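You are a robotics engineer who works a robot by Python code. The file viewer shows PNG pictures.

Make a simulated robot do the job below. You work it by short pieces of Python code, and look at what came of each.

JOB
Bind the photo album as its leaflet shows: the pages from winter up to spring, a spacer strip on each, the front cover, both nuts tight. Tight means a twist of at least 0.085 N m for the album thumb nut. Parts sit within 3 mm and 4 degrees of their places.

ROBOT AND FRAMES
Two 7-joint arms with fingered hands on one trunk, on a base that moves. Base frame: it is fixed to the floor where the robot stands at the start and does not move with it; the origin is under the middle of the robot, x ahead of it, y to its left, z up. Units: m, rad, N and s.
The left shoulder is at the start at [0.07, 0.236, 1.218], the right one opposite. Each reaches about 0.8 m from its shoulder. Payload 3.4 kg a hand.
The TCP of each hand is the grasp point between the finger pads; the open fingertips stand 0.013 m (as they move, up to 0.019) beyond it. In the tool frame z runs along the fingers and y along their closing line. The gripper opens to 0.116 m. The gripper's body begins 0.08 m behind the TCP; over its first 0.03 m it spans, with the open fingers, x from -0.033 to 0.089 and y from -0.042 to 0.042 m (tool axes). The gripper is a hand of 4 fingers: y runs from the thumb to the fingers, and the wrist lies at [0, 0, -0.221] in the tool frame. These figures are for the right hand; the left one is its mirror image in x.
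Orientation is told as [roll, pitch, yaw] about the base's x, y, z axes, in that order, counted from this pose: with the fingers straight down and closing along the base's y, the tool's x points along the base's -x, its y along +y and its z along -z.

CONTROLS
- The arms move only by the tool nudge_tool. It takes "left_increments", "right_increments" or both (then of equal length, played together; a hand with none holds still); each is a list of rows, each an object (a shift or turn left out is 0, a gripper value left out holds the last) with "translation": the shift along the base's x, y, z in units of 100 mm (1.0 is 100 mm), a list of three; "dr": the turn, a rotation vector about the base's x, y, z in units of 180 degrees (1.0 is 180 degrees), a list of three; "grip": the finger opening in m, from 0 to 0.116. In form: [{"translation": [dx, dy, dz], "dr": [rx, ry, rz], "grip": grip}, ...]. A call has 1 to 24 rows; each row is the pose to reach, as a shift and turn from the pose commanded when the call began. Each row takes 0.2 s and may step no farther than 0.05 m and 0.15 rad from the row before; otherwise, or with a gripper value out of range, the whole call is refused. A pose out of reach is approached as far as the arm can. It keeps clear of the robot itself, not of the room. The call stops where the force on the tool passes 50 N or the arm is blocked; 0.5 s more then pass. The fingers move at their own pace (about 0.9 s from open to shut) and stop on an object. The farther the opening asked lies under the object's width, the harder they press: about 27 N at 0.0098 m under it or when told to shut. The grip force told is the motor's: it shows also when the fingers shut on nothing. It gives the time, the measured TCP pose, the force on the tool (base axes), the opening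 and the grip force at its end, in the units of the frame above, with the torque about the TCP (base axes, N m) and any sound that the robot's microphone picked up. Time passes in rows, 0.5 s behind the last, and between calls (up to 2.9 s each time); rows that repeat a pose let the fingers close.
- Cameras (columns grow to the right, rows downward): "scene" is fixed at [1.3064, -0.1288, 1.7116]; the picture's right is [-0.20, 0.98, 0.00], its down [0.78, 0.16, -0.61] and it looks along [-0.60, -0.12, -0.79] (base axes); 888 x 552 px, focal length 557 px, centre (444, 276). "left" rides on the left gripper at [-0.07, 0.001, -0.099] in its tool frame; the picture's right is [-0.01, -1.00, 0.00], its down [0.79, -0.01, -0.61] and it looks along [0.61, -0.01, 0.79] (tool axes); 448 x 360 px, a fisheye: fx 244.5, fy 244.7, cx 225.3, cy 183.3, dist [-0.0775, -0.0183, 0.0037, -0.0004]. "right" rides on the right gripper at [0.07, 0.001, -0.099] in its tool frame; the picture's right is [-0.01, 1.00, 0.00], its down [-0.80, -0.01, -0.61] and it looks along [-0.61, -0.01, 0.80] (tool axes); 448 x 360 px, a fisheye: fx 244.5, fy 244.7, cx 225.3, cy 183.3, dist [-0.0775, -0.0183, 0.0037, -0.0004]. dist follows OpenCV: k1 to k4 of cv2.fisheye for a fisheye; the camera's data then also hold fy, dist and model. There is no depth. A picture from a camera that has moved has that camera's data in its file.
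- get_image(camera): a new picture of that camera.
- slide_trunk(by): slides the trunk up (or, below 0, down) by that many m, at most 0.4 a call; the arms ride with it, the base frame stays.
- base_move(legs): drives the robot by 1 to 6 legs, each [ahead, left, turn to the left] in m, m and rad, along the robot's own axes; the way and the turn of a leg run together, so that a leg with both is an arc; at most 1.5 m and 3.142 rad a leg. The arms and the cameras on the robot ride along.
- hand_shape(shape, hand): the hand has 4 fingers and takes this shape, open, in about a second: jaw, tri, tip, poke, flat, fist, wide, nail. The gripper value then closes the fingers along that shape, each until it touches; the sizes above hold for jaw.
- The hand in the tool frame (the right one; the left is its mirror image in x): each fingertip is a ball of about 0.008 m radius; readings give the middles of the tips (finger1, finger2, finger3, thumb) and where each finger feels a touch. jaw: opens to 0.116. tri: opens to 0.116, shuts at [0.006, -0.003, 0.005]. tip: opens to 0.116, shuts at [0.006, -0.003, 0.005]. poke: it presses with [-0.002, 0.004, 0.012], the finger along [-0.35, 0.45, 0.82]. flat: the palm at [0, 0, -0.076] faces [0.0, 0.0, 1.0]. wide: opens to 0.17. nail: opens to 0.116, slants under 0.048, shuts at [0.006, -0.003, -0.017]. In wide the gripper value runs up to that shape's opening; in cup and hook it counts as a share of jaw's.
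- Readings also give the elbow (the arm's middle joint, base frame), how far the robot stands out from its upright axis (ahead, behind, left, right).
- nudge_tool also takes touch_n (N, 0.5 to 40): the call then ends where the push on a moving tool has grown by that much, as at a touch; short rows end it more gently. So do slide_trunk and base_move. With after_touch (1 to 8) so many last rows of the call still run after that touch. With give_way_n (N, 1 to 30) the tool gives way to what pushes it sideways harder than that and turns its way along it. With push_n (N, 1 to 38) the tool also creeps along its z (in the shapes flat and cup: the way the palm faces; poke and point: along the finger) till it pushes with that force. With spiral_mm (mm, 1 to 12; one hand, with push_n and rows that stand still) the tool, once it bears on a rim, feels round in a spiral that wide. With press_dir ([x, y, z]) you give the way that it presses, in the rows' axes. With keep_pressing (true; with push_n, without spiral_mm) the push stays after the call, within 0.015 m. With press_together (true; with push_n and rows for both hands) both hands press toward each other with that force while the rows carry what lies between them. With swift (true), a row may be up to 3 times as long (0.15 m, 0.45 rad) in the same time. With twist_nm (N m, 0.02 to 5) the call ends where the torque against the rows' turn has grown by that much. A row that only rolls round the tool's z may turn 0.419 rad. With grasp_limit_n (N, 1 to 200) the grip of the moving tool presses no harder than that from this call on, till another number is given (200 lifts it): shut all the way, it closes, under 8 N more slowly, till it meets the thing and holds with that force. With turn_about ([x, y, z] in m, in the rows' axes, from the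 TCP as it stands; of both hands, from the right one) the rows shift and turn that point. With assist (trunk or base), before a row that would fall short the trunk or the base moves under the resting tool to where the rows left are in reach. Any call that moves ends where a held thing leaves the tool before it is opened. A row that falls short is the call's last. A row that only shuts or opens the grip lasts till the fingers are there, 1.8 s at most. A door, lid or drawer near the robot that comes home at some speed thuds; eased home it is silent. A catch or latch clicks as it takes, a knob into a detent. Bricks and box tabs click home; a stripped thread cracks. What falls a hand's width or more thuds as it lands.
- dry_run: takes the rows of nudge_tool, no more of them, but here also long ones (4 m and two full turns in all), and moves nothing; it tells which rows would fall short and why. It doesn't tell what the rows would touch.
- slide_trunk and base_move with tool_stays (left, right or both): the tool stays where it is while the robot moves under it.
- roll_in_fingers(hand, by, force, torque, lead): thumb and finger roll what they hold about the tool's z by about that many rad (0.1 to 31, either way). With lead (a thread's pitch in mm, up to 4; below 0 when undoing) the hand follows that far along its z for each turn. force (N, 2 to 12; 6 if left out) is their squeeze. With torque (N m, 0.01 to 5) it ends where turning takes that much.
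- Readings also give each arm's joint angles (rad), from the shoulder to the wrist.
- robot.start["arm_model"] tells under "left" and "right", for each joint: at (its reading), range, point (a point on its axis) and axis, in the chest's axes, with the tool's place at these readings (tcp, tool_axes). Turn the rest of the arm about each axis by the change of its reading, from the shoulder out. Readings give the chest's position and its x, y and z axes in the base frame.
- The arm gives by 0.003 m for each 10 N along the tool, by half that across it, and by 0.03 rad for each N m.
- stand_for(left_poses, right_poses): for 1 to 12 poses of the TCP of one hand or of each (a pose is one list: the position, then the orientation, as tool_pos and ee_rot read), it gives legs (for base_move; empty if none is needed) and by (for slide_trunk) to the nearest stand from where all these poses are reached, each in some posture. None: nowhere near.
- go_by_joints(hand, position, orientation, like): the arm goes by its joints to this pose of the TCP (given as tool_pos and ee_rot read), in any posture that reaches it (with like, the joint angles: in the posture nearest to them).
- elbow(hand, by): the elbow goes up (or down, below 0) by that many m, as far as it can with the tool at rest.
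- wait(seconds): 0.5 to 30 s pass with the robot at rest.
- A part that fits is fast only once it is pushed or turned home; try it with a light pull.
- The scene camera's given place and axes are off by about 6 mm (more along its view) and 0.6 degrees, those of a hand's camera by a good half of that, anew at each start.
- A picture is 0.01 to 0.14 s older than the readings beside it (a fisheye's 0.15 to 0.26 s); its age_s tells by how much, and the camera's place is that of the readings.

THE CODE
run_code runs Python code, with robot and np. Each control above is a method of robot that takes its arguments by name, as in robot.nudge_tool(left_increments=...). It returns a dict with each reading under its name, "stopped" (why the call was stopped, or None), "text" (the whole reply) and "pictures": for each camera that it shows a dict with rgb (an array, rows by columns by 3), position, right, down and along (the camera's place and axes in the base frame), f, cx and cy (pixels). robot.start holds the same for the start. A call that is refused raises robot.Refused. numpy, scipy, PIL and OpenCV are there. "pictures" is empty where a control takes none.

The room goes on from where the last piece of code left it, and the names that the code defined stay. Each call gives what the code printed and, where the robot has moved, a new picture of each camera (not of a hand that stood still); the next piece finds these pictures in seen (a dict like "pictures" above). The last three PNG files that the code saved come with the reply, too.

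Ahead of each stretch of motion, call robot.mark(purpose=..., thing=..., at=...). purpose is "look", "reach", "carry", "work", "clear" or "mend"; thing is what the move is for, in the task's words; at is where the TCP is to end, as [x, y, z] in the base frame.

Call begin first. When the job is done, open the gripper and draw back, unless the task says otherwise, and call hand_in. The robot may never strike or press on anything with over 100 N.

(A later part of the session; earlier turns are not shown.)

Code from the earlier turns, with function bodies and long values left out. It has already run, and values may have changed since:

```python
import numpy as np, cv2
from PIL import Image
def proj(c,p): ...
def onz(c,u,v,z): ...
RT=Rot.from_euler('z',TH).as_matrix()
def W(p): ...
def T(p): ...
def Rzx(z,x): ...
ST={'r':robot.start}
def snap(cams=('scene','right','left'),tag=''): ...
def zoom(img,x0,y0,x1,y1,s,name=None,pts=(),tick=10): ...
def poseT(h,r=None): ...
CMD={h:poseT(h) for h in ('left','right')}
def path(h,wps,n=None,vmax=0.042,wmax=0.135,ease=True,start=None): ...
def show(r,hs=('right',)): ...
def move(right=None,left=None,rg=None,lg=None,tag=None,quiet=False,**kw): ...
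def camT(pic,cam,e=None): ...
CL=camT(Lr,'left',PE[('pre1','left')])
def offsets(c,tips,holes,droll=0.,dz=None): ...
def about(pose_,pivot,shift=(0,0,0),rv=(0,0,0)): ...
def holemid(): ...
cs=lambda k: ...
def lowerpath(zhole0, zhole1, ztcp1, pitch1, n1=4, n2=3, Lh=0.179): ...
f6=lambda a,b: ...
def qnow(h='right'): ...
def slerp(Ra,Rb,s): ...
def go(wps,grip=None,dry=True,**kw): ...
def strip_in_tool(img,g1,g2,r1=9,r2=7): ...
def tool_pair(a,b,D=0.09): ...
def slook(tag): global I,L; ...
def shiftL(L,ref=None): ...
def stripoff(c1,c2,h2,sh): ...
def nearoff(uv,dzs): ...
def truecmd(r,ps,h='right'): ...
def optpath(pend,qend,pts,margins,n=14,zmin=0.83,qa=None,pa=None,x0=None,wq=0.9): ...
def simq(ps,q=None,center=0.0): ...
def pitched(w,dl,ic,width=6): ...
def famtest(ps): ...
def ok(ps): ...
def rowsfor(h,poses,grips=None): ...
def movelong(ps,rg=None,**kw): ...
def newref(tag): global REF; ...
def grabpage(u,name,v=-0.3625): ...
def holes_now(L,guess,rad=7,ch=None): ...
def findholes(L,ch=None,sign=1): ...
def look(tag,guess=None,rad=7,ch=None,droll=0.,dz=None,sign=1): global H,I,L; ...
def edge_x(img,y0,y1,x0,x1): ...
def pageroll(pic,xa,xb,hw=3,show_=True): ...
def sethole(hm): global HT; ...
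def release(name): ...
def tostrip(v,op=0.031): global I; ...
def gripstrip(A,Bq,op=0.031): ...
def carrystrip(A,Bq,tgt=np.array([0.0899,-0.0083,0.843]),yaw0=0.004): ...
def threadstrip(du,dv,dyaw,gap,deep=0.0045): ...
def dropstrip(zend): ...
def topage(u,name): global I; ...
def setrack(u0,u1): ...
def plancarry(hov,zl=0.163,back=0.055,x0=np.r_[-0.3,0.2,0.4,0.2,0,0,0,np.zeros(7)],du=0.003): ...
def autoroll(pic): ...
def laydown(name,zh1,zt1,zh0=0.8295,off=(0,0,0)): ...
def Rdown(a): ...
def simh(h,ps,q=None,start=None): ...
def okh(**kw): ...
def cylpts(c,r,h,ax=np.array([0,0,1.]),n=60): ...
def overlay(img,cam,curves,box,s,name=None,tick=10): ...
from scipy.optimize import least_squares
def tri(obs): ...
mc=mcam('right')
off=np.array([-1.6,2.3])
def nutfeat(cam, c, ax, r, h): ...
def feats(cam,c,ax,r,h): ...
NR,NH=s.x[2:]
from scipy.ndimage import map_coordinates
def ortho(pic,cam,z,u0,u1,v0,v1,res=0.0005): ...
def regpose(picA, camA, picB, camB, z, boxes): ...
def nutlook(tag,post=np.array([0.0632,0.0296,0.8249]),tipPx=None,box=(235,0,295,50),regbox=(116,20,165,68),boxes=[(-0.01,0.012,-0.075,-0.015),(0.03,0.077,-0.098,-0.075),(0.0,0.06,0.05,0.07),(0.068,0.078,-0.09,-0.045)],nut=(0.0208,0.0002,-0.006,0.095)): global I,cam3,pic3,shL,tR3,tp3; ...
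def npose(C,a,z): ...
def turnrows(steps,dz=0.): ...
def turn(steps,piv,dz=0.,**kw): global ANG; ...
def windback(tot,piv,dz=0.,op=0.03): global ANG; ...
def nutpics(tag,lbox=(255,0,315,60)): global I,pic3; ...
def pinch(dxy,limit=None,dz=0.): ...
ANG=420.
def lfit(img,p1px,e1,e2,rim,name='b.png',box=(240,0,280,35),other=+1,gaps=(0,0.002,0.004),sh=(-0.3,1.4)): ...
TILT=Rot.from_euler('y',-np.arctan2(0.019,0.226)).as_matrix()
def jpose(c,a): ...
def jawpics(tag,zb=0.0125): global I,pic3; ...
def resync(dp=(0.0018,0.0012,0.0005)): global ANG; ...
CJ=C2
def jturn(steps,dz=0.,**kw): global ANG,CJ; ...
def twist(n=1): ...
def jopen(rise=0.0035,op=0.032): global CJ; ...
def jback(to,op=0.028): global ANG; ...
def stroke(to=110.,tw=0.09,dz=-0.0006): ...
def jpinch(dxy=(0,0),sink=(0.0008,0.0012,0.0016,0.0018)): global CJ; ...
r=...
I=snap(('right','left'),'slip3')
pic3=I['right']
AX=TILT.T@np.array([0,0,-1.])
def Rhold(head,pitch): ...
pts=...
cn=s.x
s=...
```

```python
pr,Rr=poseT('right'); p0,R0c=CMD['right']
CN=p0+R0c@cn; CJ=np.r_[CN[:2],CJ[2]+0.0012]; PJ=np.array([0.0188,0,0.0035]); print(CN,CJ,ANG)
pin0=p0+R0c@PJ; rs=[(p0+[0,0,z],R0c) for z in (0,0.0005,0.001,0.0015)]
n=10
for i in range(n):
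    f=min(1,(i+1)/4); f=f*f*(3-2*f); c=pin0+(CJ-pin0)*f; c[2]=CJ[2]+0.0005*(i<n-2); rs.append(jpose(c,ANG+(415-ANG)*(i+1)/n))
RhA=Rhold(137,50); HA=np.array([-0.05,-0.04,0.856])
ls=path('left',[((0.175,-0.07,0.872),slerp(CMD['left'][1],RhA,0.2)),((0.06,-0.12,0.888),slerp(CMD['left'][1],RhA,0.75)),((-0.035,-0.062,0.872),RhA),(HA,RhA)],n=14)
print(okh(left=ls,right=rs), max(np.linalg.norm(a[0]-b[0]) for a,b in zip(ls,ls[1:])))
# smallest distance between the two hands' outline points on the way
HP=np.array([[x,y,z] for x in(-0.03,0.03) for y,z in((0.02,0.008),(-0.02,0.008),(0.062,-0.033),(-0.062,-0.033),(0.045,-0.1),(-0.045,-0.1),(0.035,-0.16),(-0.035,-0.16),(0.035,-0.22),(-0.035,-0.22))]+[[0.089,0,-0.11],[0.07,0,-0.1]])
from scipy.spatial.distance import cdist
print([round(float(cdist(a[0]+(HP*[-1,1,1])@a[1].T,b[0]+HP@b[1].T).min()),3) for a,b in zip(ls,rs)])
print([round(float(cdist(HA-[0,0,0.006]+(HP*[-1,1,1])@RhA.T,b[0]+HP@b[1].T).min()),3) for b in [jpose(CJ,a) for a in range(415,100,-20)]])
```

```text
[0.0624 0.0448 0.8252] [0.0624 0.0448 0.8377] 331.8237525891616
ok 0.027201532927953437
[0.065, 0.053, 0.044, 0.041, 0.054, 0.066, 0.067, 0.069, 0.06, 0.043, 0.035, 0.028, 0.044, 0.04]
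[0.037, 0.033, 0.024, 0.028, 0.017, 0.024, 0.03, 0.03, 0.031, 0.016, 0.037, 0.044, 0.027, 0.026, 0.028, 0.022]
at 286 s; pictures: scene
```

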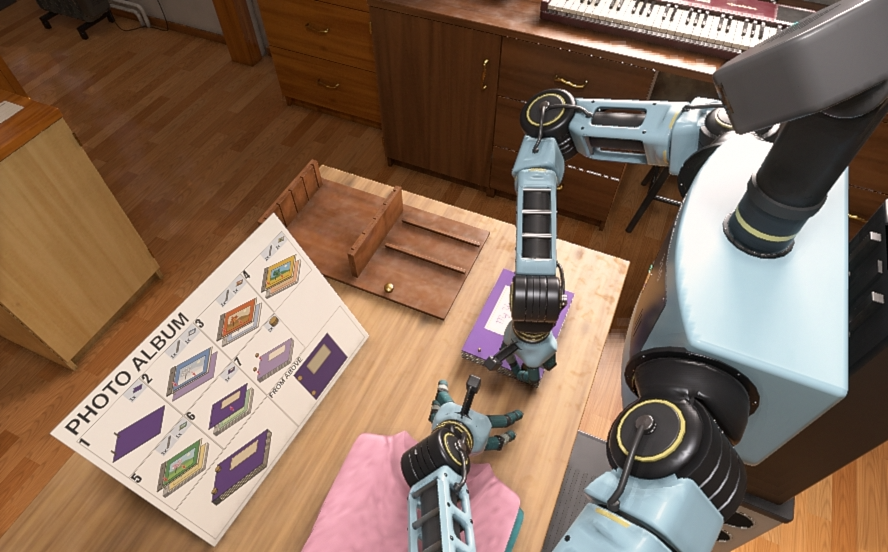

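```python
HA=np.array([-0.056,-0.042,0.856])
ls=path('left',[((0.18,-0.07,0.872),slerp(CMD['left'][1],RhA,0.2)),((0.06,-0.125,0.888),slerp(CMD['left'][1],RhA,0.75)),((-0.04,-0.066,0.872),RhA),(HA,RhA)],n=14)
t=okh(left=ls,right=rs); print(t)
if t=='ok':
    robot.mark(purpose='reach',thing='photo album (hold it down)',at=W(HA-[0,0,0.005]).tolist())
    r=move(right=rs,left=ls,rg=[0.036]*11+[0.028]*3,lg=[0.0]*14); ANG=415.
    print(r['right_fingertips'])
    I=snap(('right','left'),'hold0'); pic3=I['right']
    A,B=nutfeat(mc,PJ-AX*0.011,AX,NR,NH); overlay(pic3['rgb'],mc,[(A,(255,0,0)),(B,(0,255,0))],(165,90,290,180),10,'a.png',tick=5)
```

```text
ok
t 290.0 stopped None
right pos [0.0534 0.0306 0.8444] err mm [1.6 0.9 1.6] rot err [ 0.002  -0.0039  0.0025] F [-0.5  0.5  0.4] M [0.005 0.022 0.   ] w 0.0273 gf 0.1 
   q [1.525, 0.236, -2.072, 2.166, -1.958, 1.251, -2.08] elbow [-0.199 -0.045  1.187] chest z 1.215
left pos [-0.0553 -0.0404  0.858 ] err mm [0.7 1.6 2. ] rot err [ 0.0003  0.0037 -0.0005] F [-0.2 -0.2  0.8] M [-0.04   0.042  0.   ] w 0.0 gf 10.5 
   q [1.086, 0.148, -1.567, 1.361, -1.353, 1.122, -2.854] elbow [ 0.324 -0.016  1.087] chest z 1.215
  * left joints allow a turn about the tool's z of [0.0, -6.283]
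  * right joints allow a turn about the tool's z of [5.76, -1.047]
[[0.0188, 0.0219, 0.0056], [-0.0183, 0.0224, 0.0053], [-0.019, -0.0219, 0.0052], [0.0185, -0.0211, 0.0054]]
at 290 s; pictures: scene, right, left, a.png
```

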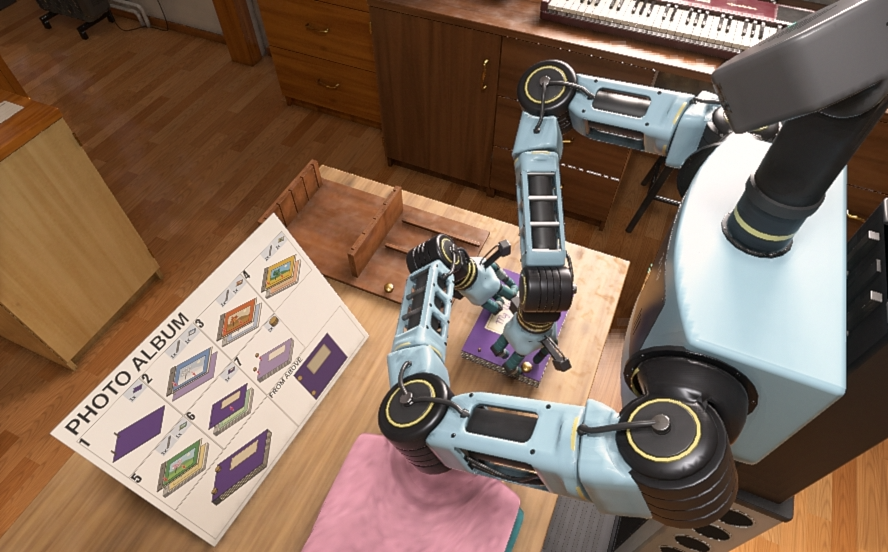

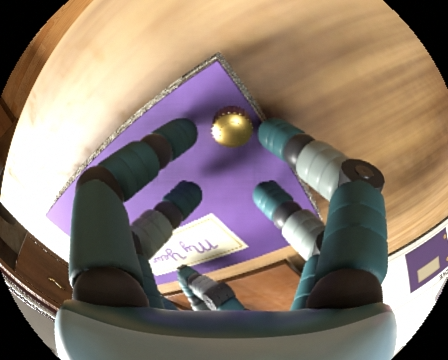

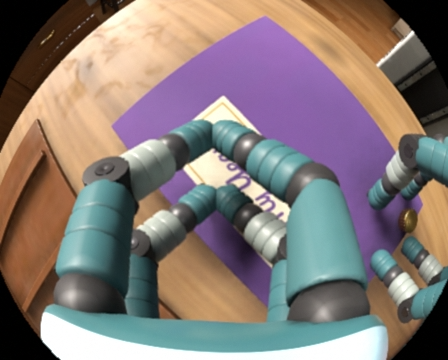

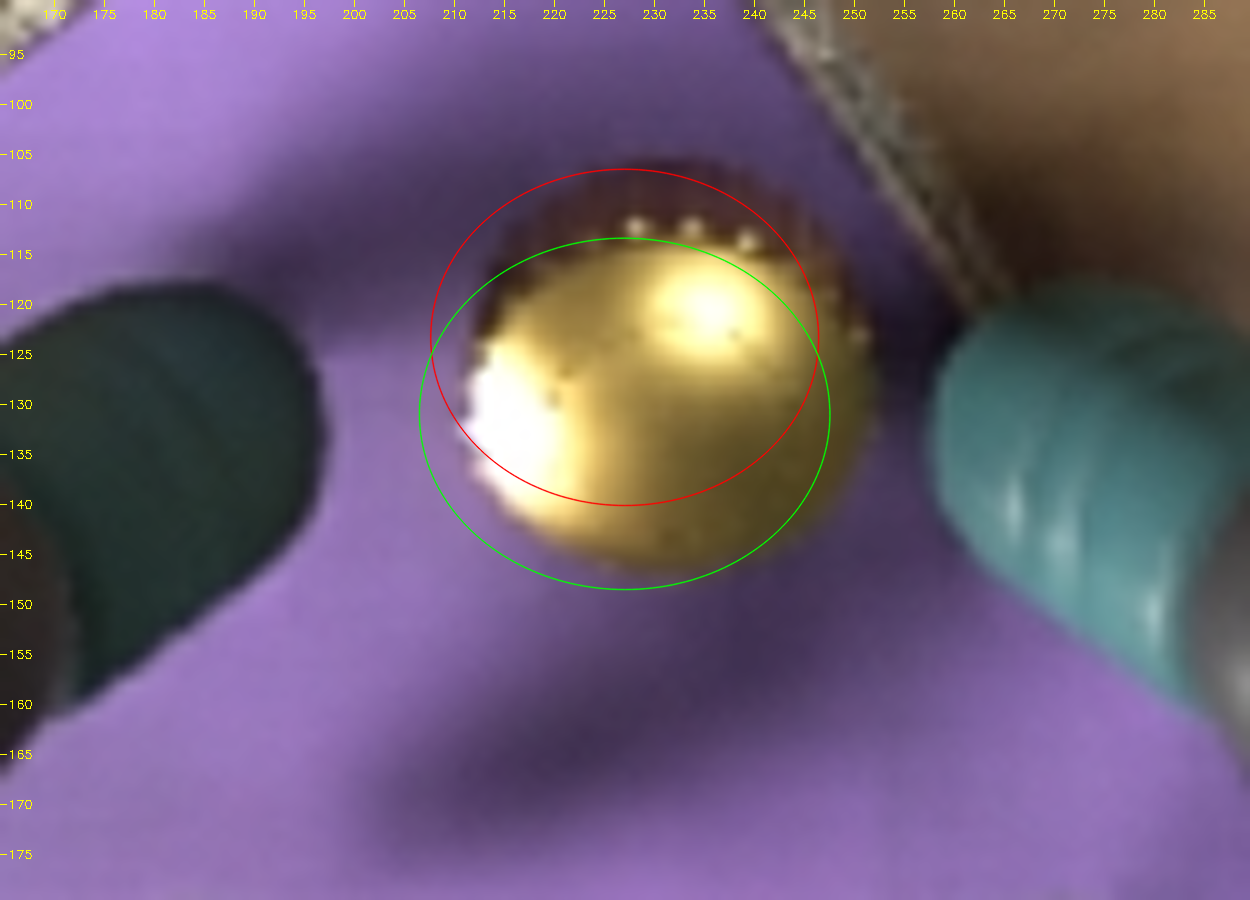

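```python
robot.mark(purpose='work',thing='photo album (hold it down)',at=W(HA-[0,0,0.007]).tolist())
r=robot.nudge_tool(left_increments=[dict(translation=[0,0,0])]*7,push_n=12,press_dir=[0,0,-1],keep_pressing=True); ST['r']=r; show(r,('left','right'))
I=snap(('right','left'),'hold1'); pic3=I['right']
overlay(pic3['rgb'],mc,[(A,(255,0,0)),(B,(0,255,0))],(165,90,290,180),10,'a.png',tick=5)
```

```text
t 291.9 stopped None
left pos [-0.0553 -0.0395  0.8511] err mm [ 0.7  2.5 -4.9] rot err [-0.0011  0.0077  0.0017] F [ 0.4 -0.2 12.8] M [-0.082 -0.09  -0.01 ] w 0.0 gf 26.9 
   q [1.077, 0.141, -1.571, 1.34, -1.354, 1.119, -2.871] elbow [ 0.322 -0.017  1.086] chest z 1.216
right pos [0.0536 0.031  0.8443] err mm [1.8 1.4 1.5] rot err [ 0.002  -0.0039  0.0025] F [-1.  -0.2 -0.5] M [-0.02  -0.004  0.   ] w 0.0273 gf 0.1 
   q [1.525, 0.237, -2.073, 2.164, -1.958, 1.25, -2.084] elbow [-0.199 -0.045  1.187] chest z 1.216
  * left_mean force [-0.31, 0.95, 8.86]
  * left_still pressing with 12
  * right_mean force [0.23, -0.08, -0.12]
  * left joints allow a turn about the tool's z of [0.0, -6.283]
at 292 s; pictures: scene, left, a.png
```

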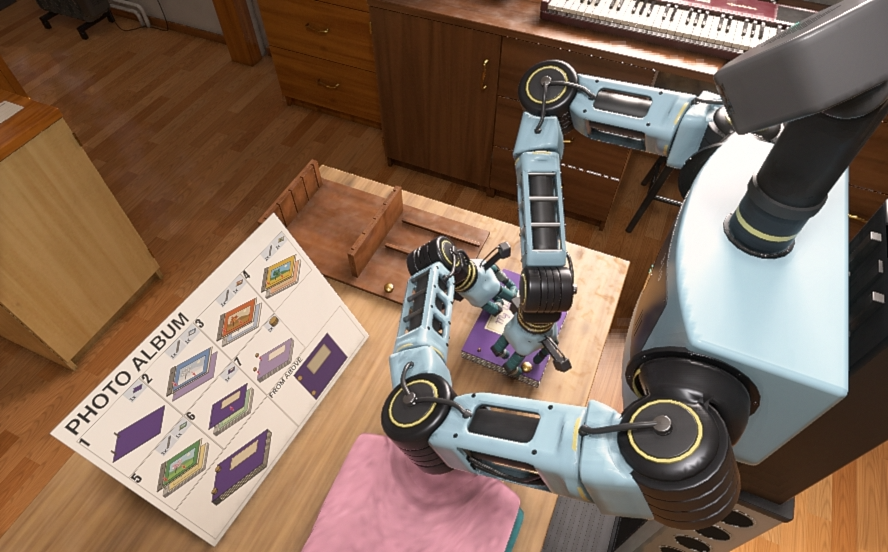

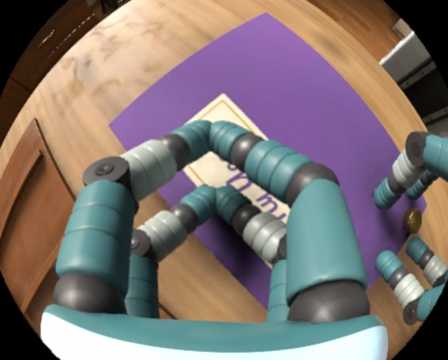

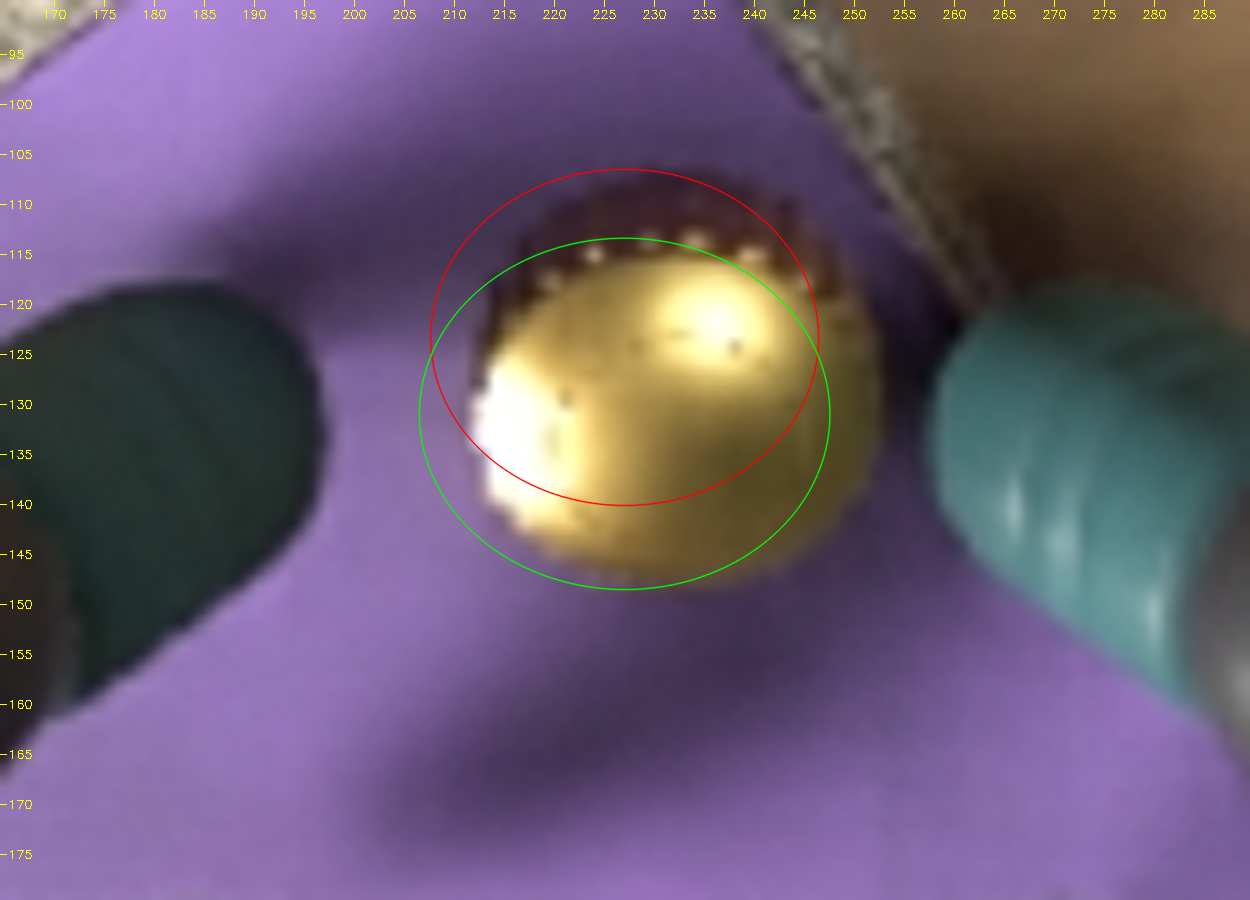

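```python
robot.mark(purpose='work',thing='thumb nut',at=W(jpose(CJ,300)[0]).tolist())
CJ=CJ+Rdown(ANG)@np.array([0.0,0.0022,0])-[0,0,0.0018]
r=move(right=[jpose(CJ,ANG)])
def rpic(tag,zb=0.011):
    global I,pic3
    I=snap(('right','left'),tag); pic3=I['right']
    A,B=nutfeat(mc,PJ-AX*zb,AX,NR,NH); overlay(pic3['rgb'],mc,[(A,(255,0,0)),(B,(0,255,0))],(165,90,290,180),10,'a.png',tick=5)
rpic('hold2')
```

```text
t 292.6 stopped None
right pos [0.0551 0.0314 0.8415] err mm [1.4 3.  0.5] rot err [ 0.0032 -0.0022  0.0023] F [-0.4  0.1  0.1] M [-0.005 -0.022  0.   ] w 0.0277 gf 0.1 
   q [1.522, 0.232, -2.072, 2.154, -1.957, 1.248, -2.086] elbow [-0.195 -0.044  1.188] chest z 1.2159
  * left_still pressing with 12
  * right joints allow a turn about the tool's z of [5.76, -1.047]
at 293 s; pictures: scene, a.png
```

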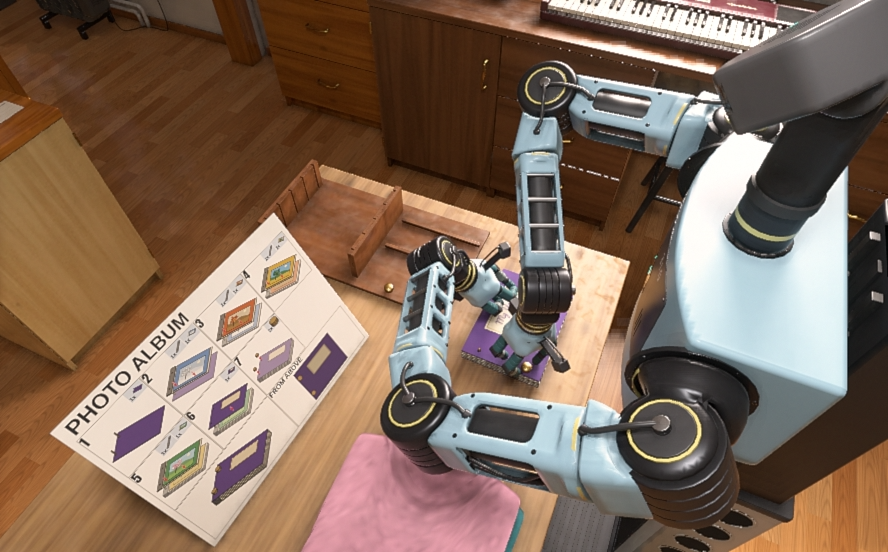

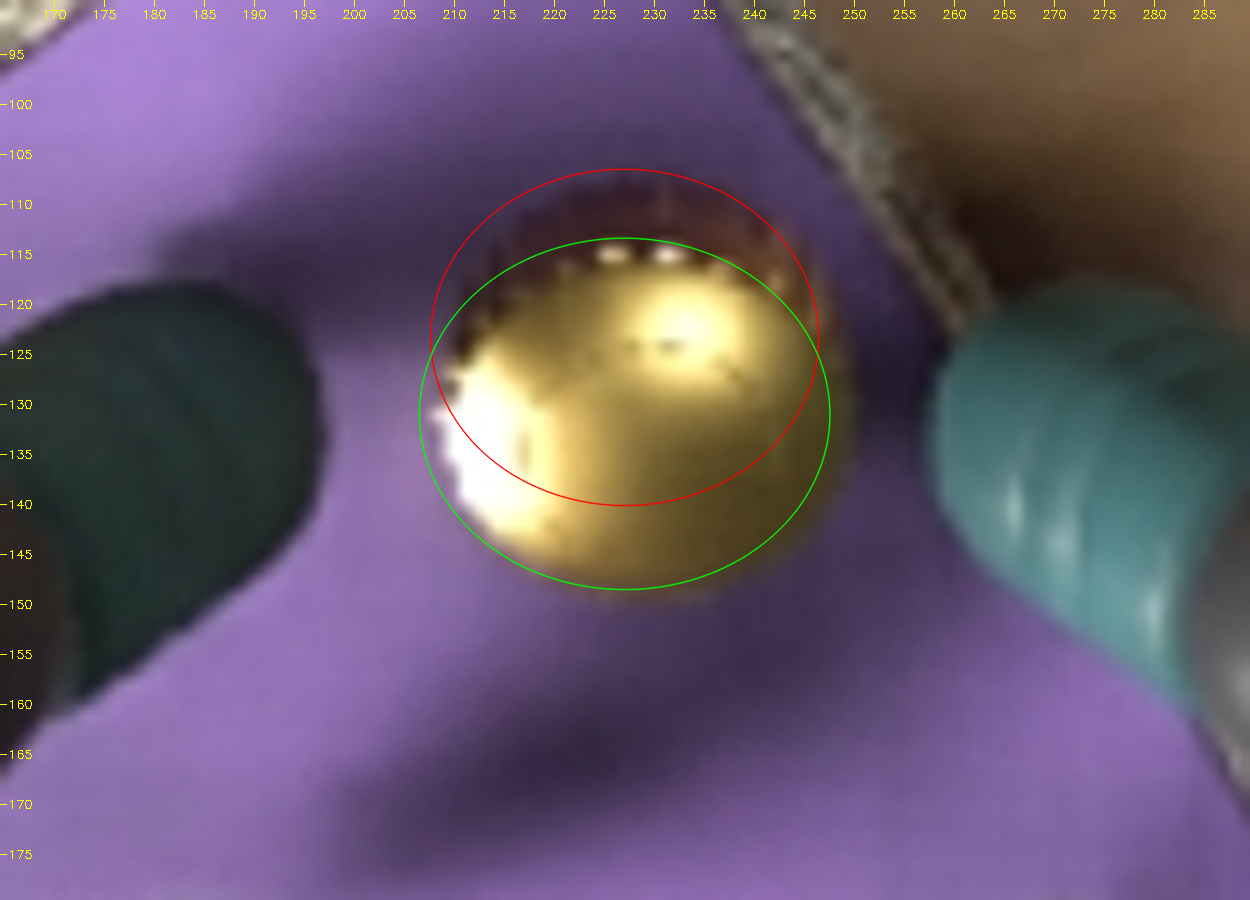

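```python
r=jpinch((0,0.0004),sink=(0.0003,0.0006,0.001,0.0012))
rpic('hold3'); a0=Image.open('a.png').copy()
if not r['stopped']:
    r=jturn([3,6,6,6,6,6,6,3],twist_nm=0.11)
    rpic('hold4'); twist(1)
    a0.save('b.png')
```

```text
t 294.4 stopped None
right pos [0.0557 0.0317 0.8404] err mm [1.7 3.5 0.6] rot err [ 0.004  -0.0028  0.0033] F [-2.1  0.7  3. ] M [ 0.057 -0.069  0.02 ] w 0.0093 gf 26.8 
   q [1.518, 0.23, -2.075, 2.15, -1.958, 1.244, -2.091] elbow [-0.194 -0.045  1.188] chest z 1.216
  * left_still pressing with 12
  * right_touch [[0.0194, 0.0105, 0.0045], None, None, [0.0193, -0.0087, 0.0038]]
  * right joints allow a turn about the tool's z of [5.76, -1.047]
[[0.0189, 0.0149, 0.0041], [-0.0186, 0.0043, 0.0044], [-0.019, -0.0054, 0.0027], [0.0187, -0.0131, 0.0039]]
t 296.4 stopped None
right pos [0.0482 0.0418 0.8414] err mm [1.6 2.7 1.6] rot err [-0.0028 -0.0057  0.0087] F [-0.1  1.8  2.7] M [-0.025 -0.118  0.09 ] w 0.0094 gf 27.8 
   q [1.422, 0.276, -2.005, 2.154, -1.958, 1.346, -1.405] elbow [-0.21  -0.038  1.164] chest z 1.216
  * left_still pressing with 12
  * right_touch [[0.02, 0.0095, 0.0046], None, None, [0.0189, -0.0098, 0.004]]
  * right joints allow a turn about the tool's z of [4.887, -1.745]
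turned 42 ANG 373.0 [[0.0189, 0.0149, 0.0041], [-0.0186, 0.0043, 0.0044], [-0.019, -0.0054, 0.0027], [0.0186, -0.0132, 0.0041]]
F [0.52 2.22 2.89] Mz tcp [0.13] M at nut [-0.042 -0.042  0.092] gf 26.7 touch [[0.0204, 0.0111, 0.0051], None, None, [0.0199, -0.0082, 0.0041]]
at 297 s; pictures: scene, right, a.png, b.png
```

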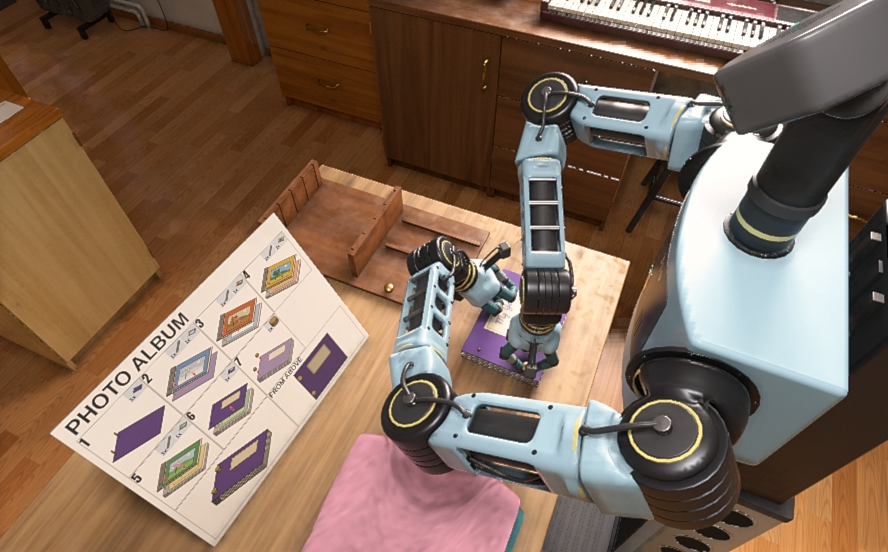

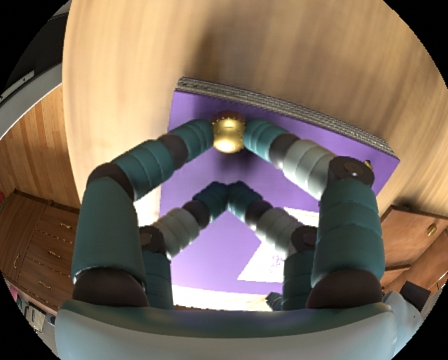

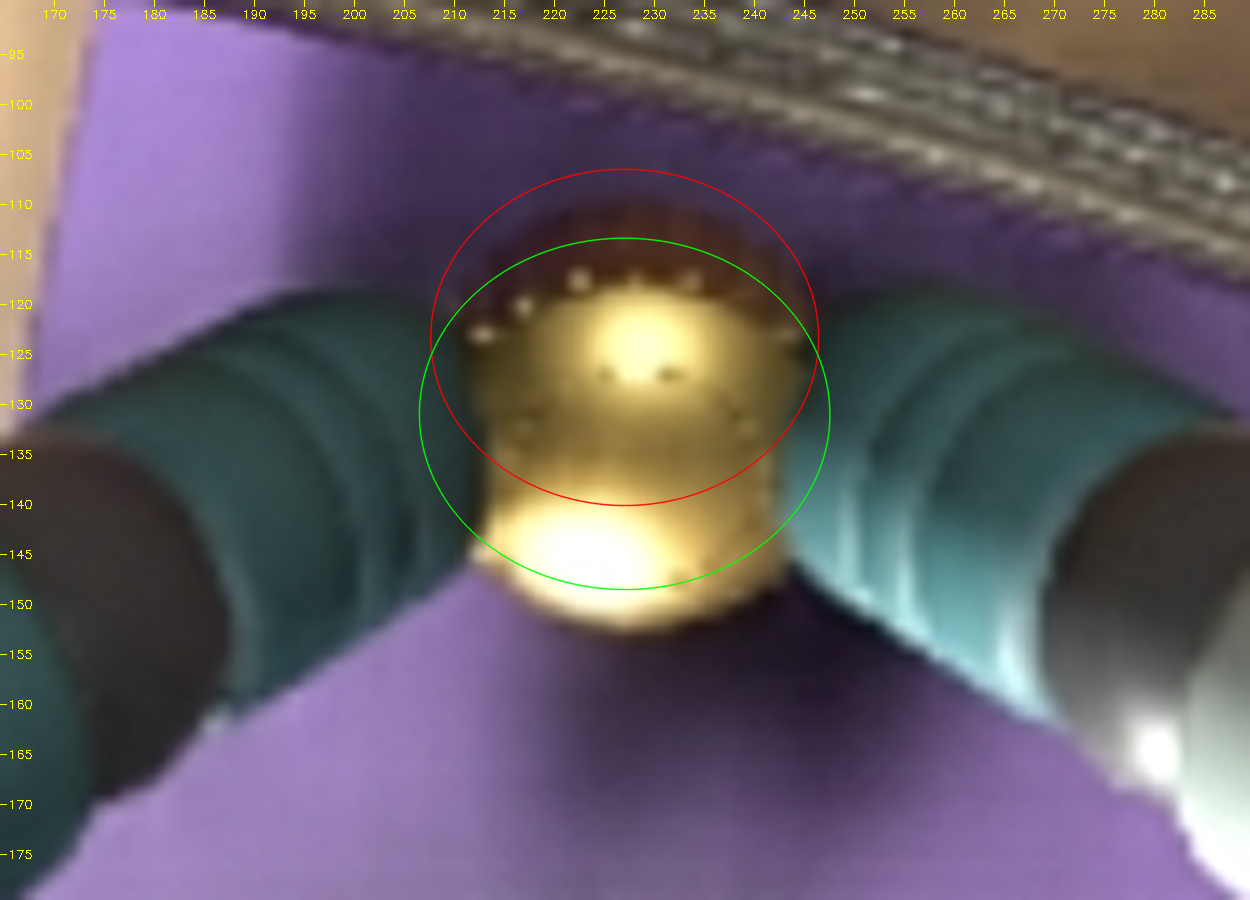

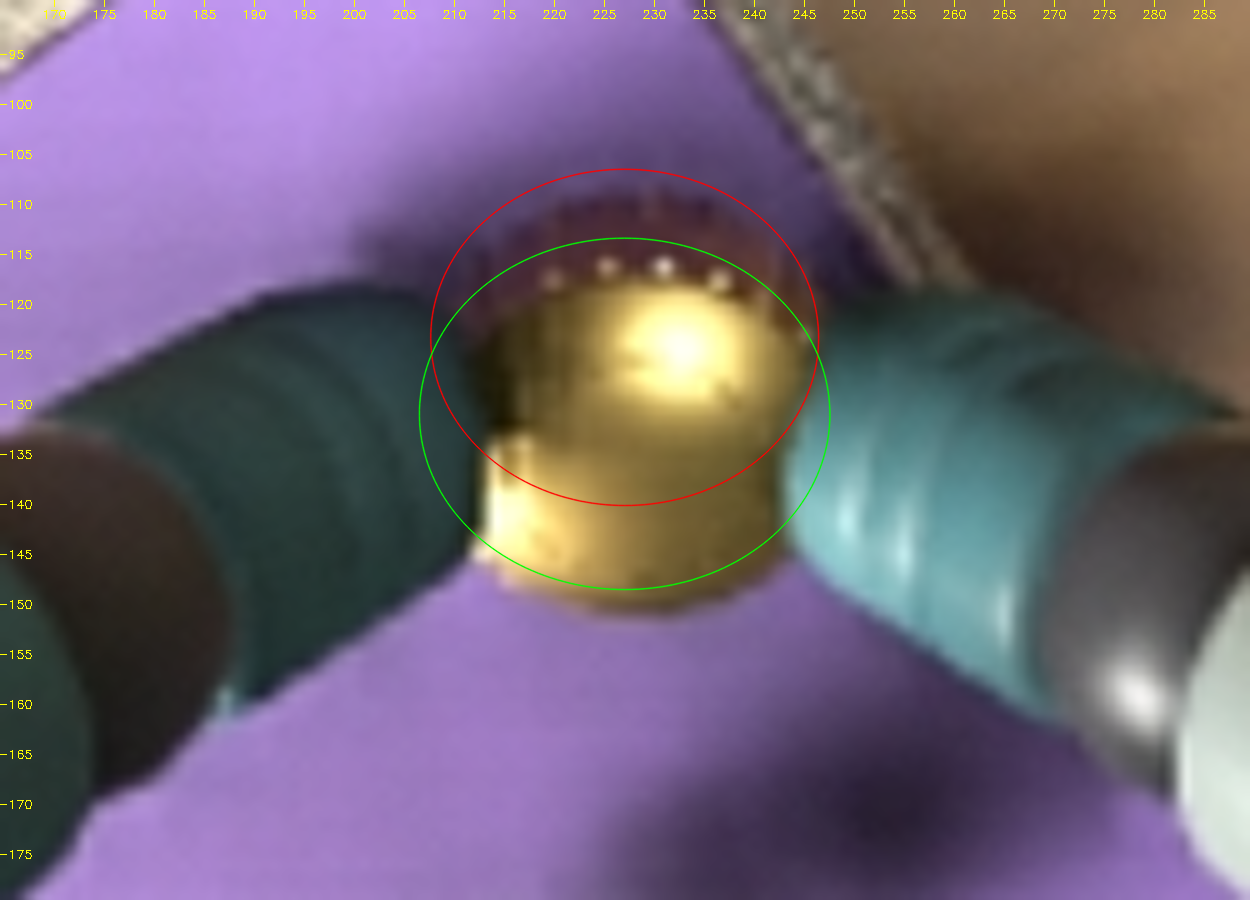

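```python
def knurl(pic,B=None):
    # brightness along the knurled wall, unrolled by angle
    img=pic['rgb'].astype(float).sum(2); out=[]
    an=np.radians(np.arange(-45,45.1,0.5)); e1=np.cross([0,1,0],AX); e1/=np.linalg.norm(e1); e1*=np.sign(e1[0]); 
    for h in np.linspace(-0.002,0.011,40):
        P=KC+AX*h+NR*(np.outer(np.cos(an),e1)+np.outer(np.sin(an),[0,1,0])); q=proj(mc,P); out.append(map_coordinates(img,[q[:,1],q[:,0]],order=3))
    return np.array(out)[::-1]
KC=np.array([0.0181,0.0005,0.0135])
tiles=[zoom(pic3['rgb'],205,104,250,130,24,tick=5)]
for k in range(2):
    r=jturn([6.0])
    m=twist(1); I=snap(('right',),'step'); tiles.append(zoom(I['right']['rgb'],205,104,250,130,24,tick=5))
    if m>0.135: break
Image.fromarray(np.vstack(tiles)).resize((720,416*len(tiles))).save('a.png')
```

```text
t 297.8 stopped None
right pos [0.0475 0.0449 0.8403] err mm [1.2 3.9 0.5] rot err [-0.0036 -0.0033  0.0052] F [-0.2  3.2  1.9] M [ 0.027 -0.076  0.12 ] w 0.0094 gf 27.0 
   q [1.407, 0.281, -1.995, 2.152, -1.958, 1.36, -1.307] elbow [-0.212 -0.037  1.161] chest z 1.216
  * left_still pressing with 12
  * right_touch [[0.0198, 0.0093, 0.0056], None, None, [0.0199, -0.0088, 0.0036]]
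  * right joints allow a turn about the tool's z of [4.887, -1.745]
turned 6.0 ANG 367.0 [[0.0189, 0.0149, 0.0041], [-0.0186, 0.0043, 0.0044], [-0.019, -0.0054, 0.0027], [0.0186, -0.0132, 0.0041]]
F [0.61 2.76 1.07] Mz tcp [0.12] M at nut [ 0.03  -0.049  0.071] gf 27.4 touch [[0.0193, 0.0106, 0.0047], None, None, [0.0189, -0.0081, 0.0044]]
t 299.0 stopped None
right pos [0.0481 0.0458 0.8413] err mm [2.  2.8 1.5] rot err [-0.0039 -0.003   0.0049] F [0.9 2.4 0.6] M [ 0.008 -0.08   0.1  ] w 0.0094 gf 27.2 
   q [1.393, 0.288, -1.983, 2.154, -1.958, 1.368, -1.211] elbow [-0.211 -0.036  1.155] chest z 1.2159
  * left_still pressing with 12
  * right_touch [[0.0189, 0.0092, 0.004], None, None, [0.0195, -0.0091, 0.0043]]
  * right joints allow a turn about the tool's z of [4.712, -1.92]
turned 6.0 ANG 361.0 [[0.0189, 0.0149, 0.0041], [-0.0186, 0.0043, 0.0044], [-0.019, -0.0054, 0.0027], [0.0186, -0.0132, 0.0041]]
F [1.08 2.35 0.14] Mz tcp [0.11] M at nut [ 0.03  -0.085  0.067] gf 26.7 touch [[0.0189, 0.0096, 0.0045], None, None, [0.0192, -0.009, 0.0038]]
at 300 s; pictures: scene, right, a.png
```

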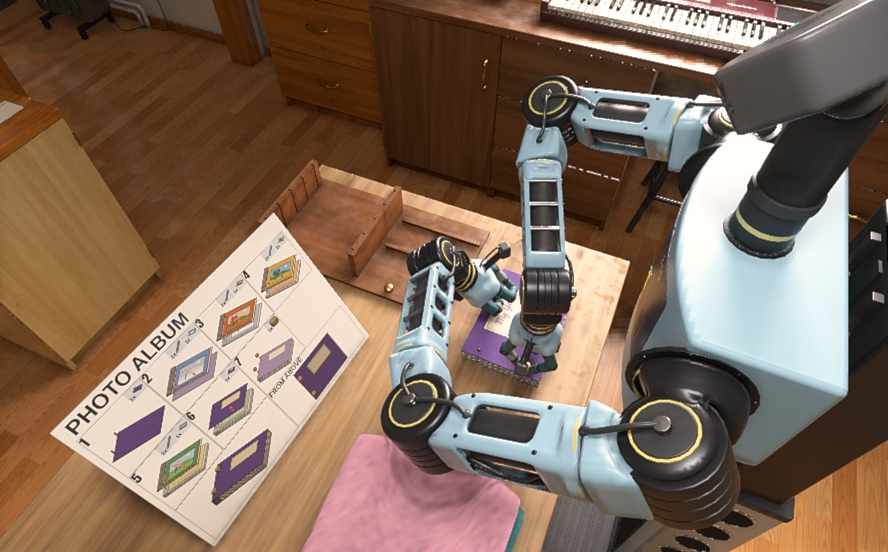

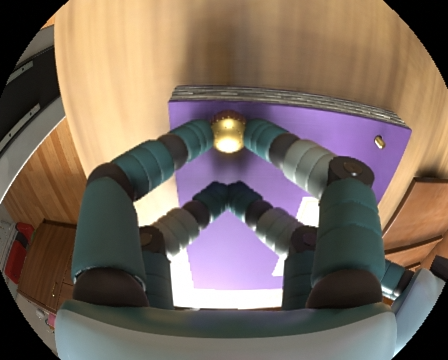

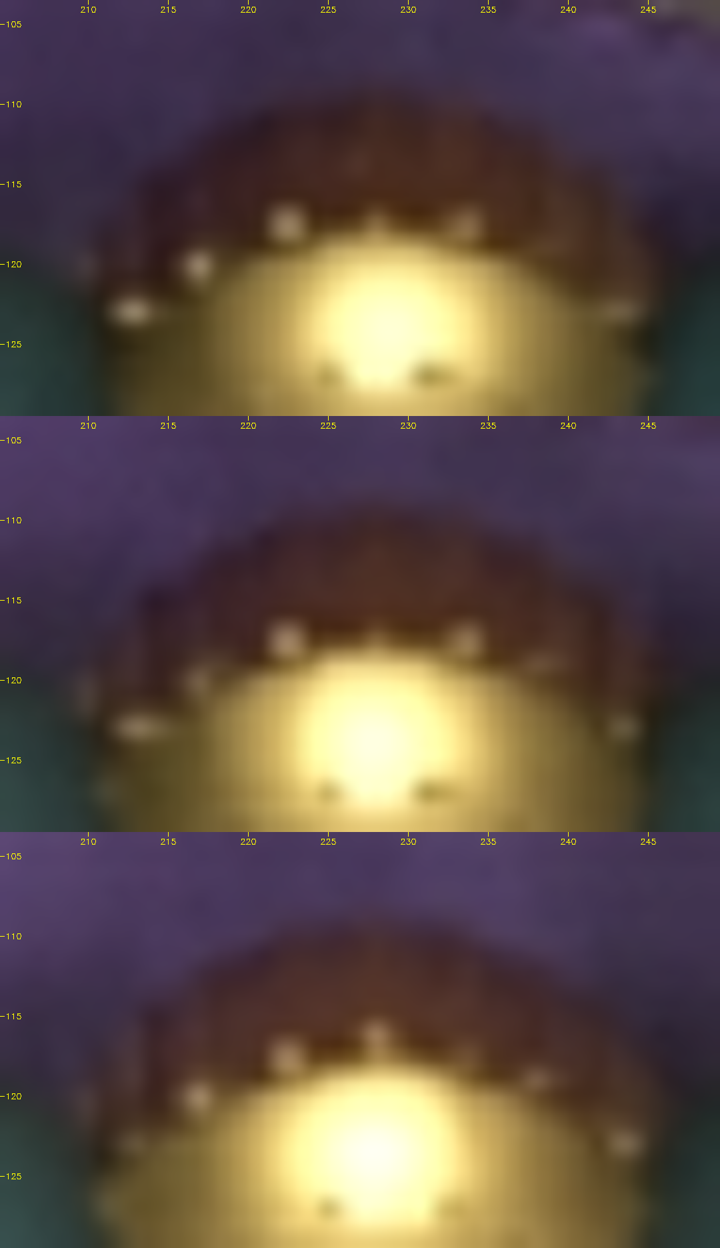

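```python
tiles=[]
for k in range(4):
    r=jturn([5,7,7,7,4],twist_nm=0.07)
    if r is None: break
    st=r['stopped']
    m=twist(1); I=snap(('right',),'step'); tiles.append(zoom(I['right']['rgb'],200,100,255,160,10,tick=5))
    if m>0.115 or st: break
Image.fromarray(np.hstack(tiles)).save('a.png')
```

```text
t 301.1 stopped None
right pos [0.0503 0.0548 0.8417] err mm [1.9 2.6 1.9] rot err [-0.006  -0.0068  0.0084] F [ 0.7 -0.   1. ] M [-0.051 -0.001  0.05 ] w 0.0094 gf 26.8 
   q [1.314, 0.318, -1.923, 2.152, -1.967, 1.412, -0.723] elbow [-0.218 -0.031  1.138] chest z 1.216
  * left_still pressing with 12
  * right_touch [[0.0189, 0.0098, 0.0037], None, None, [0.0174, -0.0087, 0.0045]]
  * right joints allow a turn about the tool's z of [4.189, -2.269]
turned 30 ANG 331.0 [[0.0189, 0.0149, 0.0041], [-0.0186, 0.0043, 0.0044], [-0.019, -0.0054, 0.0027], [0.0186, -0.0132, 0.0041]]
F [ 0.82  0.48 -0.12] Mz tcp [0.05] M at nut [-0.034 -0.046  0.035] gf 26.9 touch [[0.0195, 0.0099, 0.0037], None, None, [0.0175, -0.0092, 0.0039]]
t 303.3 stopped None
right pos [0.0574 0.0609 0.8408] err mm [2.4 1.8 1. ] rot err [-0.0078 -0.0024  0.008 ] F [ 1.2 -1.3 -0.6] M [0.011 0.043 0.09 ] w 0.0092 gf 26.7 
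   q [1.232, 0.34, -1.862, 2.152, -1.99, 1.447, -0.234] elbow [-0.224 -0.025  1.118] chest z 1.216
  * left_still pressing with 12
  * right_touch [[0.02, 0.0105, 0.0052], None, None, [0.0187, -0.0093, 0.004]]
  * right joints allow a turn about the tool's z of [3.665, -2.793]
turned 30 ANG 301.0 [[0.0189, 0.0149, 0.0041], [-0.0186, 0.0043, 0.0044], [-0.019, -0.0054, 0.0027], [0.02, -0.0135, 0.0043]]
F [ 1.29 -0.41  0.16] Mz tcp [0.05] M at nut [-0.019  0.023  0.033] gf 27.2 touch [[0.02, 0.0102, 0.0045], None, None, [0.0192, -0.0084, 0.0042]]
t 305.5 stopped None
right pos [0.0655 0.0649 0.8403] err mm [1.3 3.2 0.5] rot err [0.     0.005  0.0048] F [-1.4 -1.2  0.4] M [-0.118  0.158  0.01 ] w 0.0093 gf 27.2 
   q [1.147, 0.358, -1.796, 2.143, -2.028, 1.475, 0.253] elbow [-0.229 -0.014  1.099] chest z 1.216
  * left_still pressing with 12
  * right_touch [[0.0199, 0.0099, 0.0051], None, None, [0.0196, -0.0085, 0.0035]]
  * right joints allow a turn about the tool's z of [3.142, -3.316]
turned 30 ANG 271.0 [[0.0195, 0.013, 0.0033], [-0.0186, 0.0043, 0.0044], [-0.019, -0.0054, 0.0027], [0.0189, -0.0136, 0.0037]]
F [-1.64 -1.9   0.46] Mz tcp [0.01] M at nut [-0.05   0.11   0.041] gf 27.4 touch [[0.0196, 0.0104, 0.0049], None, None, [0.0191, -0.0088, 0.0028]]
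t 307.7 stopped stopped in row 5 (right hand): the torque grew by the amount asked; the commanded pose is now the measured one
right pos [0.0747 0.0629 0.8406] err mm [1.2 3.5 0.8] rot err [0.0042 0.0035 0.0624] F [ 2.   1.  -0.5] M [-0.009  0.039  0.02 ] w 0.0086 gf 27.1 
   q [1.068, 0.374, -1.733, 2.142, -2.08, 1.499, 0.682] elbow [-0.231 -0.002  1.082] chest z 1.216
  * left_still pressing with 12
  * right_touch [[0.02, 0.0102, 0.0057], None, None, [0.0195, -0.0106, 0.0058]]
  * right joints allow a turn about the tool's z of [2.793, -3.84]
  * stopped in row 5 (right hand) the torque grew by the amount asked; the commanded pose is now the measured one
t 307.7 stopped stopped in row 5 (right hand): the torque grew by the amount asked; the commanded pose is now the measured one
right pos [0.0747 0.0629 0.8406] err mm [2.3 2.9 0.8] rot err [0.0041 0.0036 0.    ] F [ 2.   1.  -0.5] M [-0.009  0.039  0.02 ] w 0.0086 gf 27.1 
   q [1.068, 0.374, -1.733, 2.142, -2.08, 1.499, 0.682] elbow [-0.231 -0.002  1.082] chest z 1.216
  * left_still pressing with 12
  * right_touch [[0.02, 0.0102, 0.0057], None, None, [0.0195, -0.0106, 0.0058]]
  * right joints allow a turn about the tool's z of [2.793, -3.84]
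  * stopped in row 5 (right hand) the torque grew by the amount asked; the commanded pose is now the measured one
turned 26.4 ANG 244.6 [[0.0195, 0.013, 0.0033], [-0.0186, 0.0043, 0.0044], [-0.019, -0.0054, 0.0027], [0.0189, -0.0136, 0.0037]]
F [0.55 1.99 0.7 ] Mz tcp [0.02] M at nut [0.051 0.049 0.027] gf 27.1 touch [[0.0201, 0.0099, 0.0049], None, None, [0.021, -0.011, 0.0058]]
at 308 s; pictures: scene, right
```

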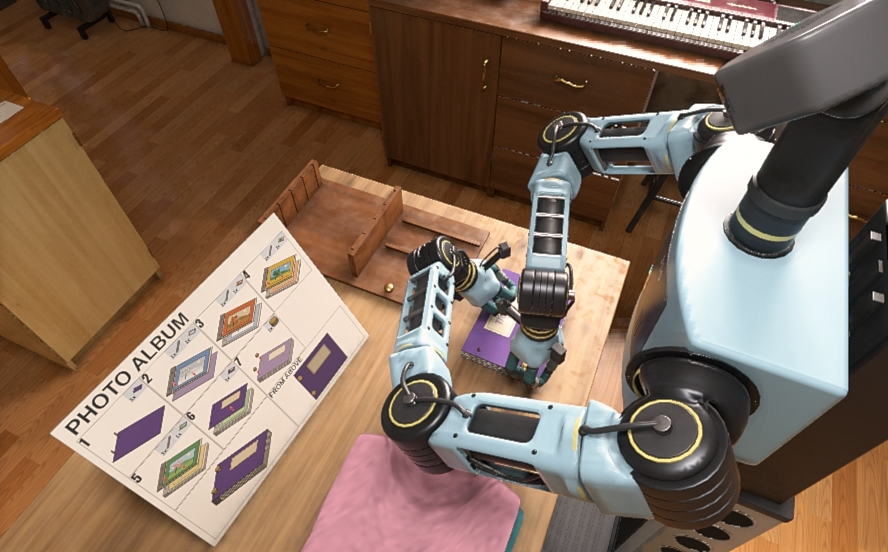

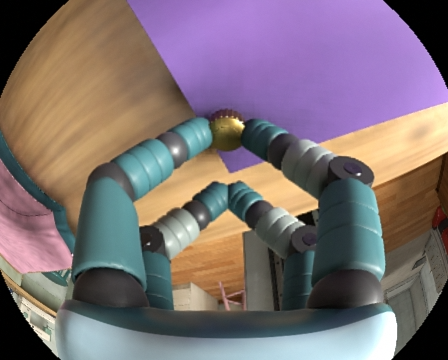

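```python
tiles=[zoom(I['right']['rgb'],200,100,255,160,8,tick=5)]
for k in range(2):
    r=jturn([4]+[8.4]*7+[4],twist_nm=0.11,dz=-0.0002)
    if r is None: break
    st=r['stopped']
    m=twist(1); I=snap(('right',),'step'); tiles.append(zoom(I['right']['rgb'],200,100,255,160,8,tick=5))
    tc=ST['r'].get('right_touch')
    if m>0.1 or st or tc is None or abs(0.5*(tc[0][0]+tc[3][0])-0.019)>0.0022: break
Image.fromarray(np.hstack(tiles)).save('a.png')
```

```text
t 309.2 stopped stopped in row 3 (right hand): the torque grew by the amount asked; the commanded pose is now the measured one
right pos [0.075  0.0627 0.8411] err mm [-7.9 20.2  1.5] rot err [0.0084 0.0022 1.1221] F [2.7 1.  1. ] M [ 0.034 -0.013  0.03 ] w 0.0092 gf 27.0 
   q [1.061, 0.374, -1.724, 2.14, -2.084, 1.503, 0.723] elbow [-0.231 -0.005  1.084] chest z 1.216
  * left_still pressing with 12
  * right_touch [[0.02, 0.0096, 0.0054], None, None, [0.0196, -0.0103, 0.0055]]
  * right joints allow a turn about the tool's z of [2.793, -3.84]
  * stopped in row 3 (right hand) the torque grew by the amount asked; the commanded pose is now the measured one
t 309.2 stopped stopped in row 3 (right hand): the torque grew by the amount asked; the commanded pose is now the measured one
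right pos [0.075  0.0627 0.8411] err mm [1.9 3.2 1.3] rot err [0.0056 0.006  0.    ] F [2.7 1.  1. ] M [ 0.034 -0.013  0.03 ] w 0.0092 gf 27.0 
   q [1.061, 0.374, -1.724, 2.14, -2.084, 1.503, 0.723] elbow [-0.231 -0.005  1.084] chest z 1.216
  * left_still pressing with 12
  * right_touch [[0.02, 0.0096, 0.0054], None, None, [0.0196, -0.0103, 0.0055]]
  * right joints allow a turn about the tool's z of [2.793, -3.84]
  * stopped in row 3 (right hand) the torque grew by the amount asked; the commanded pose is now the measured one
turned 2.5 ANG 242.1 [[0.0195, 0.013, 0.0033], [-0.0186, 0.0043, 0.0044], [-0.019, -0.0054, 0.0027], [0.0189, -0.0136, 0.0037]]
F [1.92 1.54 0.91] Mz tcp [0.01] M at nut [ 0.027  0.006 -0.008] gf 27.0 touch [[0.0205, 0.0099, 0.0048], None, None, [0.0198, -0.0116, 0.0061]]
at 310 s; pictures: scene, a.png
```

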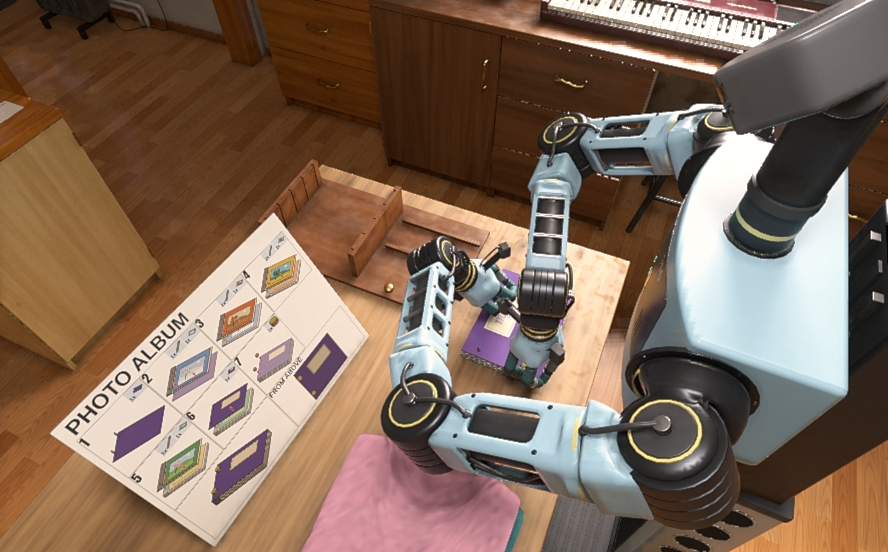

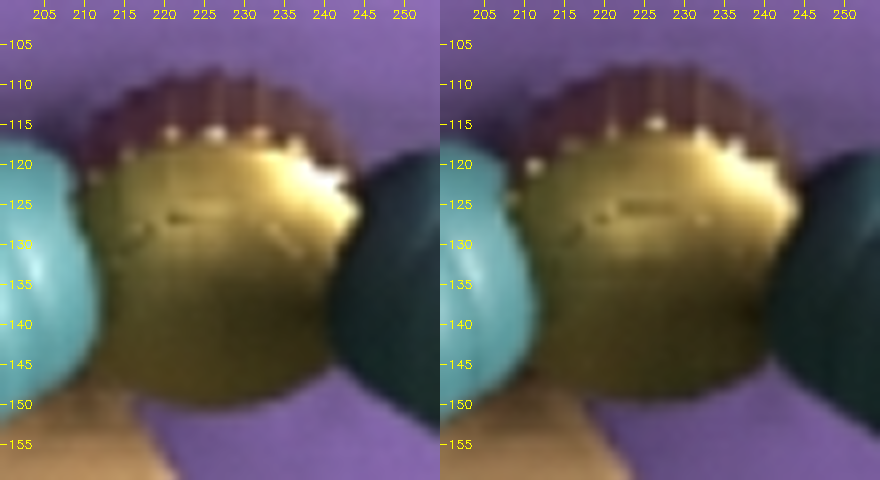

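```python
I=snap(('left','scene','right'),'trip')
pl,Rl=poseT('left'); pr,Rr=poseT('right')
camb=np.array([[x,y,z] for x in (0.052,0.089) for y in (-0.014,0.014) for z in (-0.118,-0.085)])
Pc=pr+camb@Rr.T; print('right camera box in the left tool frame\n',((Pc-pl)@Rl).round(3))
cl=camT(I['left'],'left'); sc=camT(I['scene'],'scene')
z=zoom(I['left']['rgb'],224,100,448,360,4,'a.png',pts=proj(cl,Pc),tick=20)
zoom(I['scene']['rgb'],440,230,600,400,6,'b.png',pts=proj(sc,Pc))
print(np.array(ST['r']['left_mean force'])@RT,ST['r']['left_wrist_torque'])
```

```text
right camera box in the left tool frame
 [[-0.024 -0.107 -0.116]
 [-0.004 -0.11  -0.09 ]
 [-0.045 -0.1   -0.098]
 [-0.025 -0.103 -0.072]
 [-0.015 -0.072 -0.119]
 [ 0.006 -0.075 -0.093]
 [-0.036 -0.064 -0.102]
 [-0.015 -0.067 -0.076]]
[-1.2014 -0.855  11.76  ] [-0.11, 0.0, -0.04]
at 310 s; pictures: a.png, b.png
```

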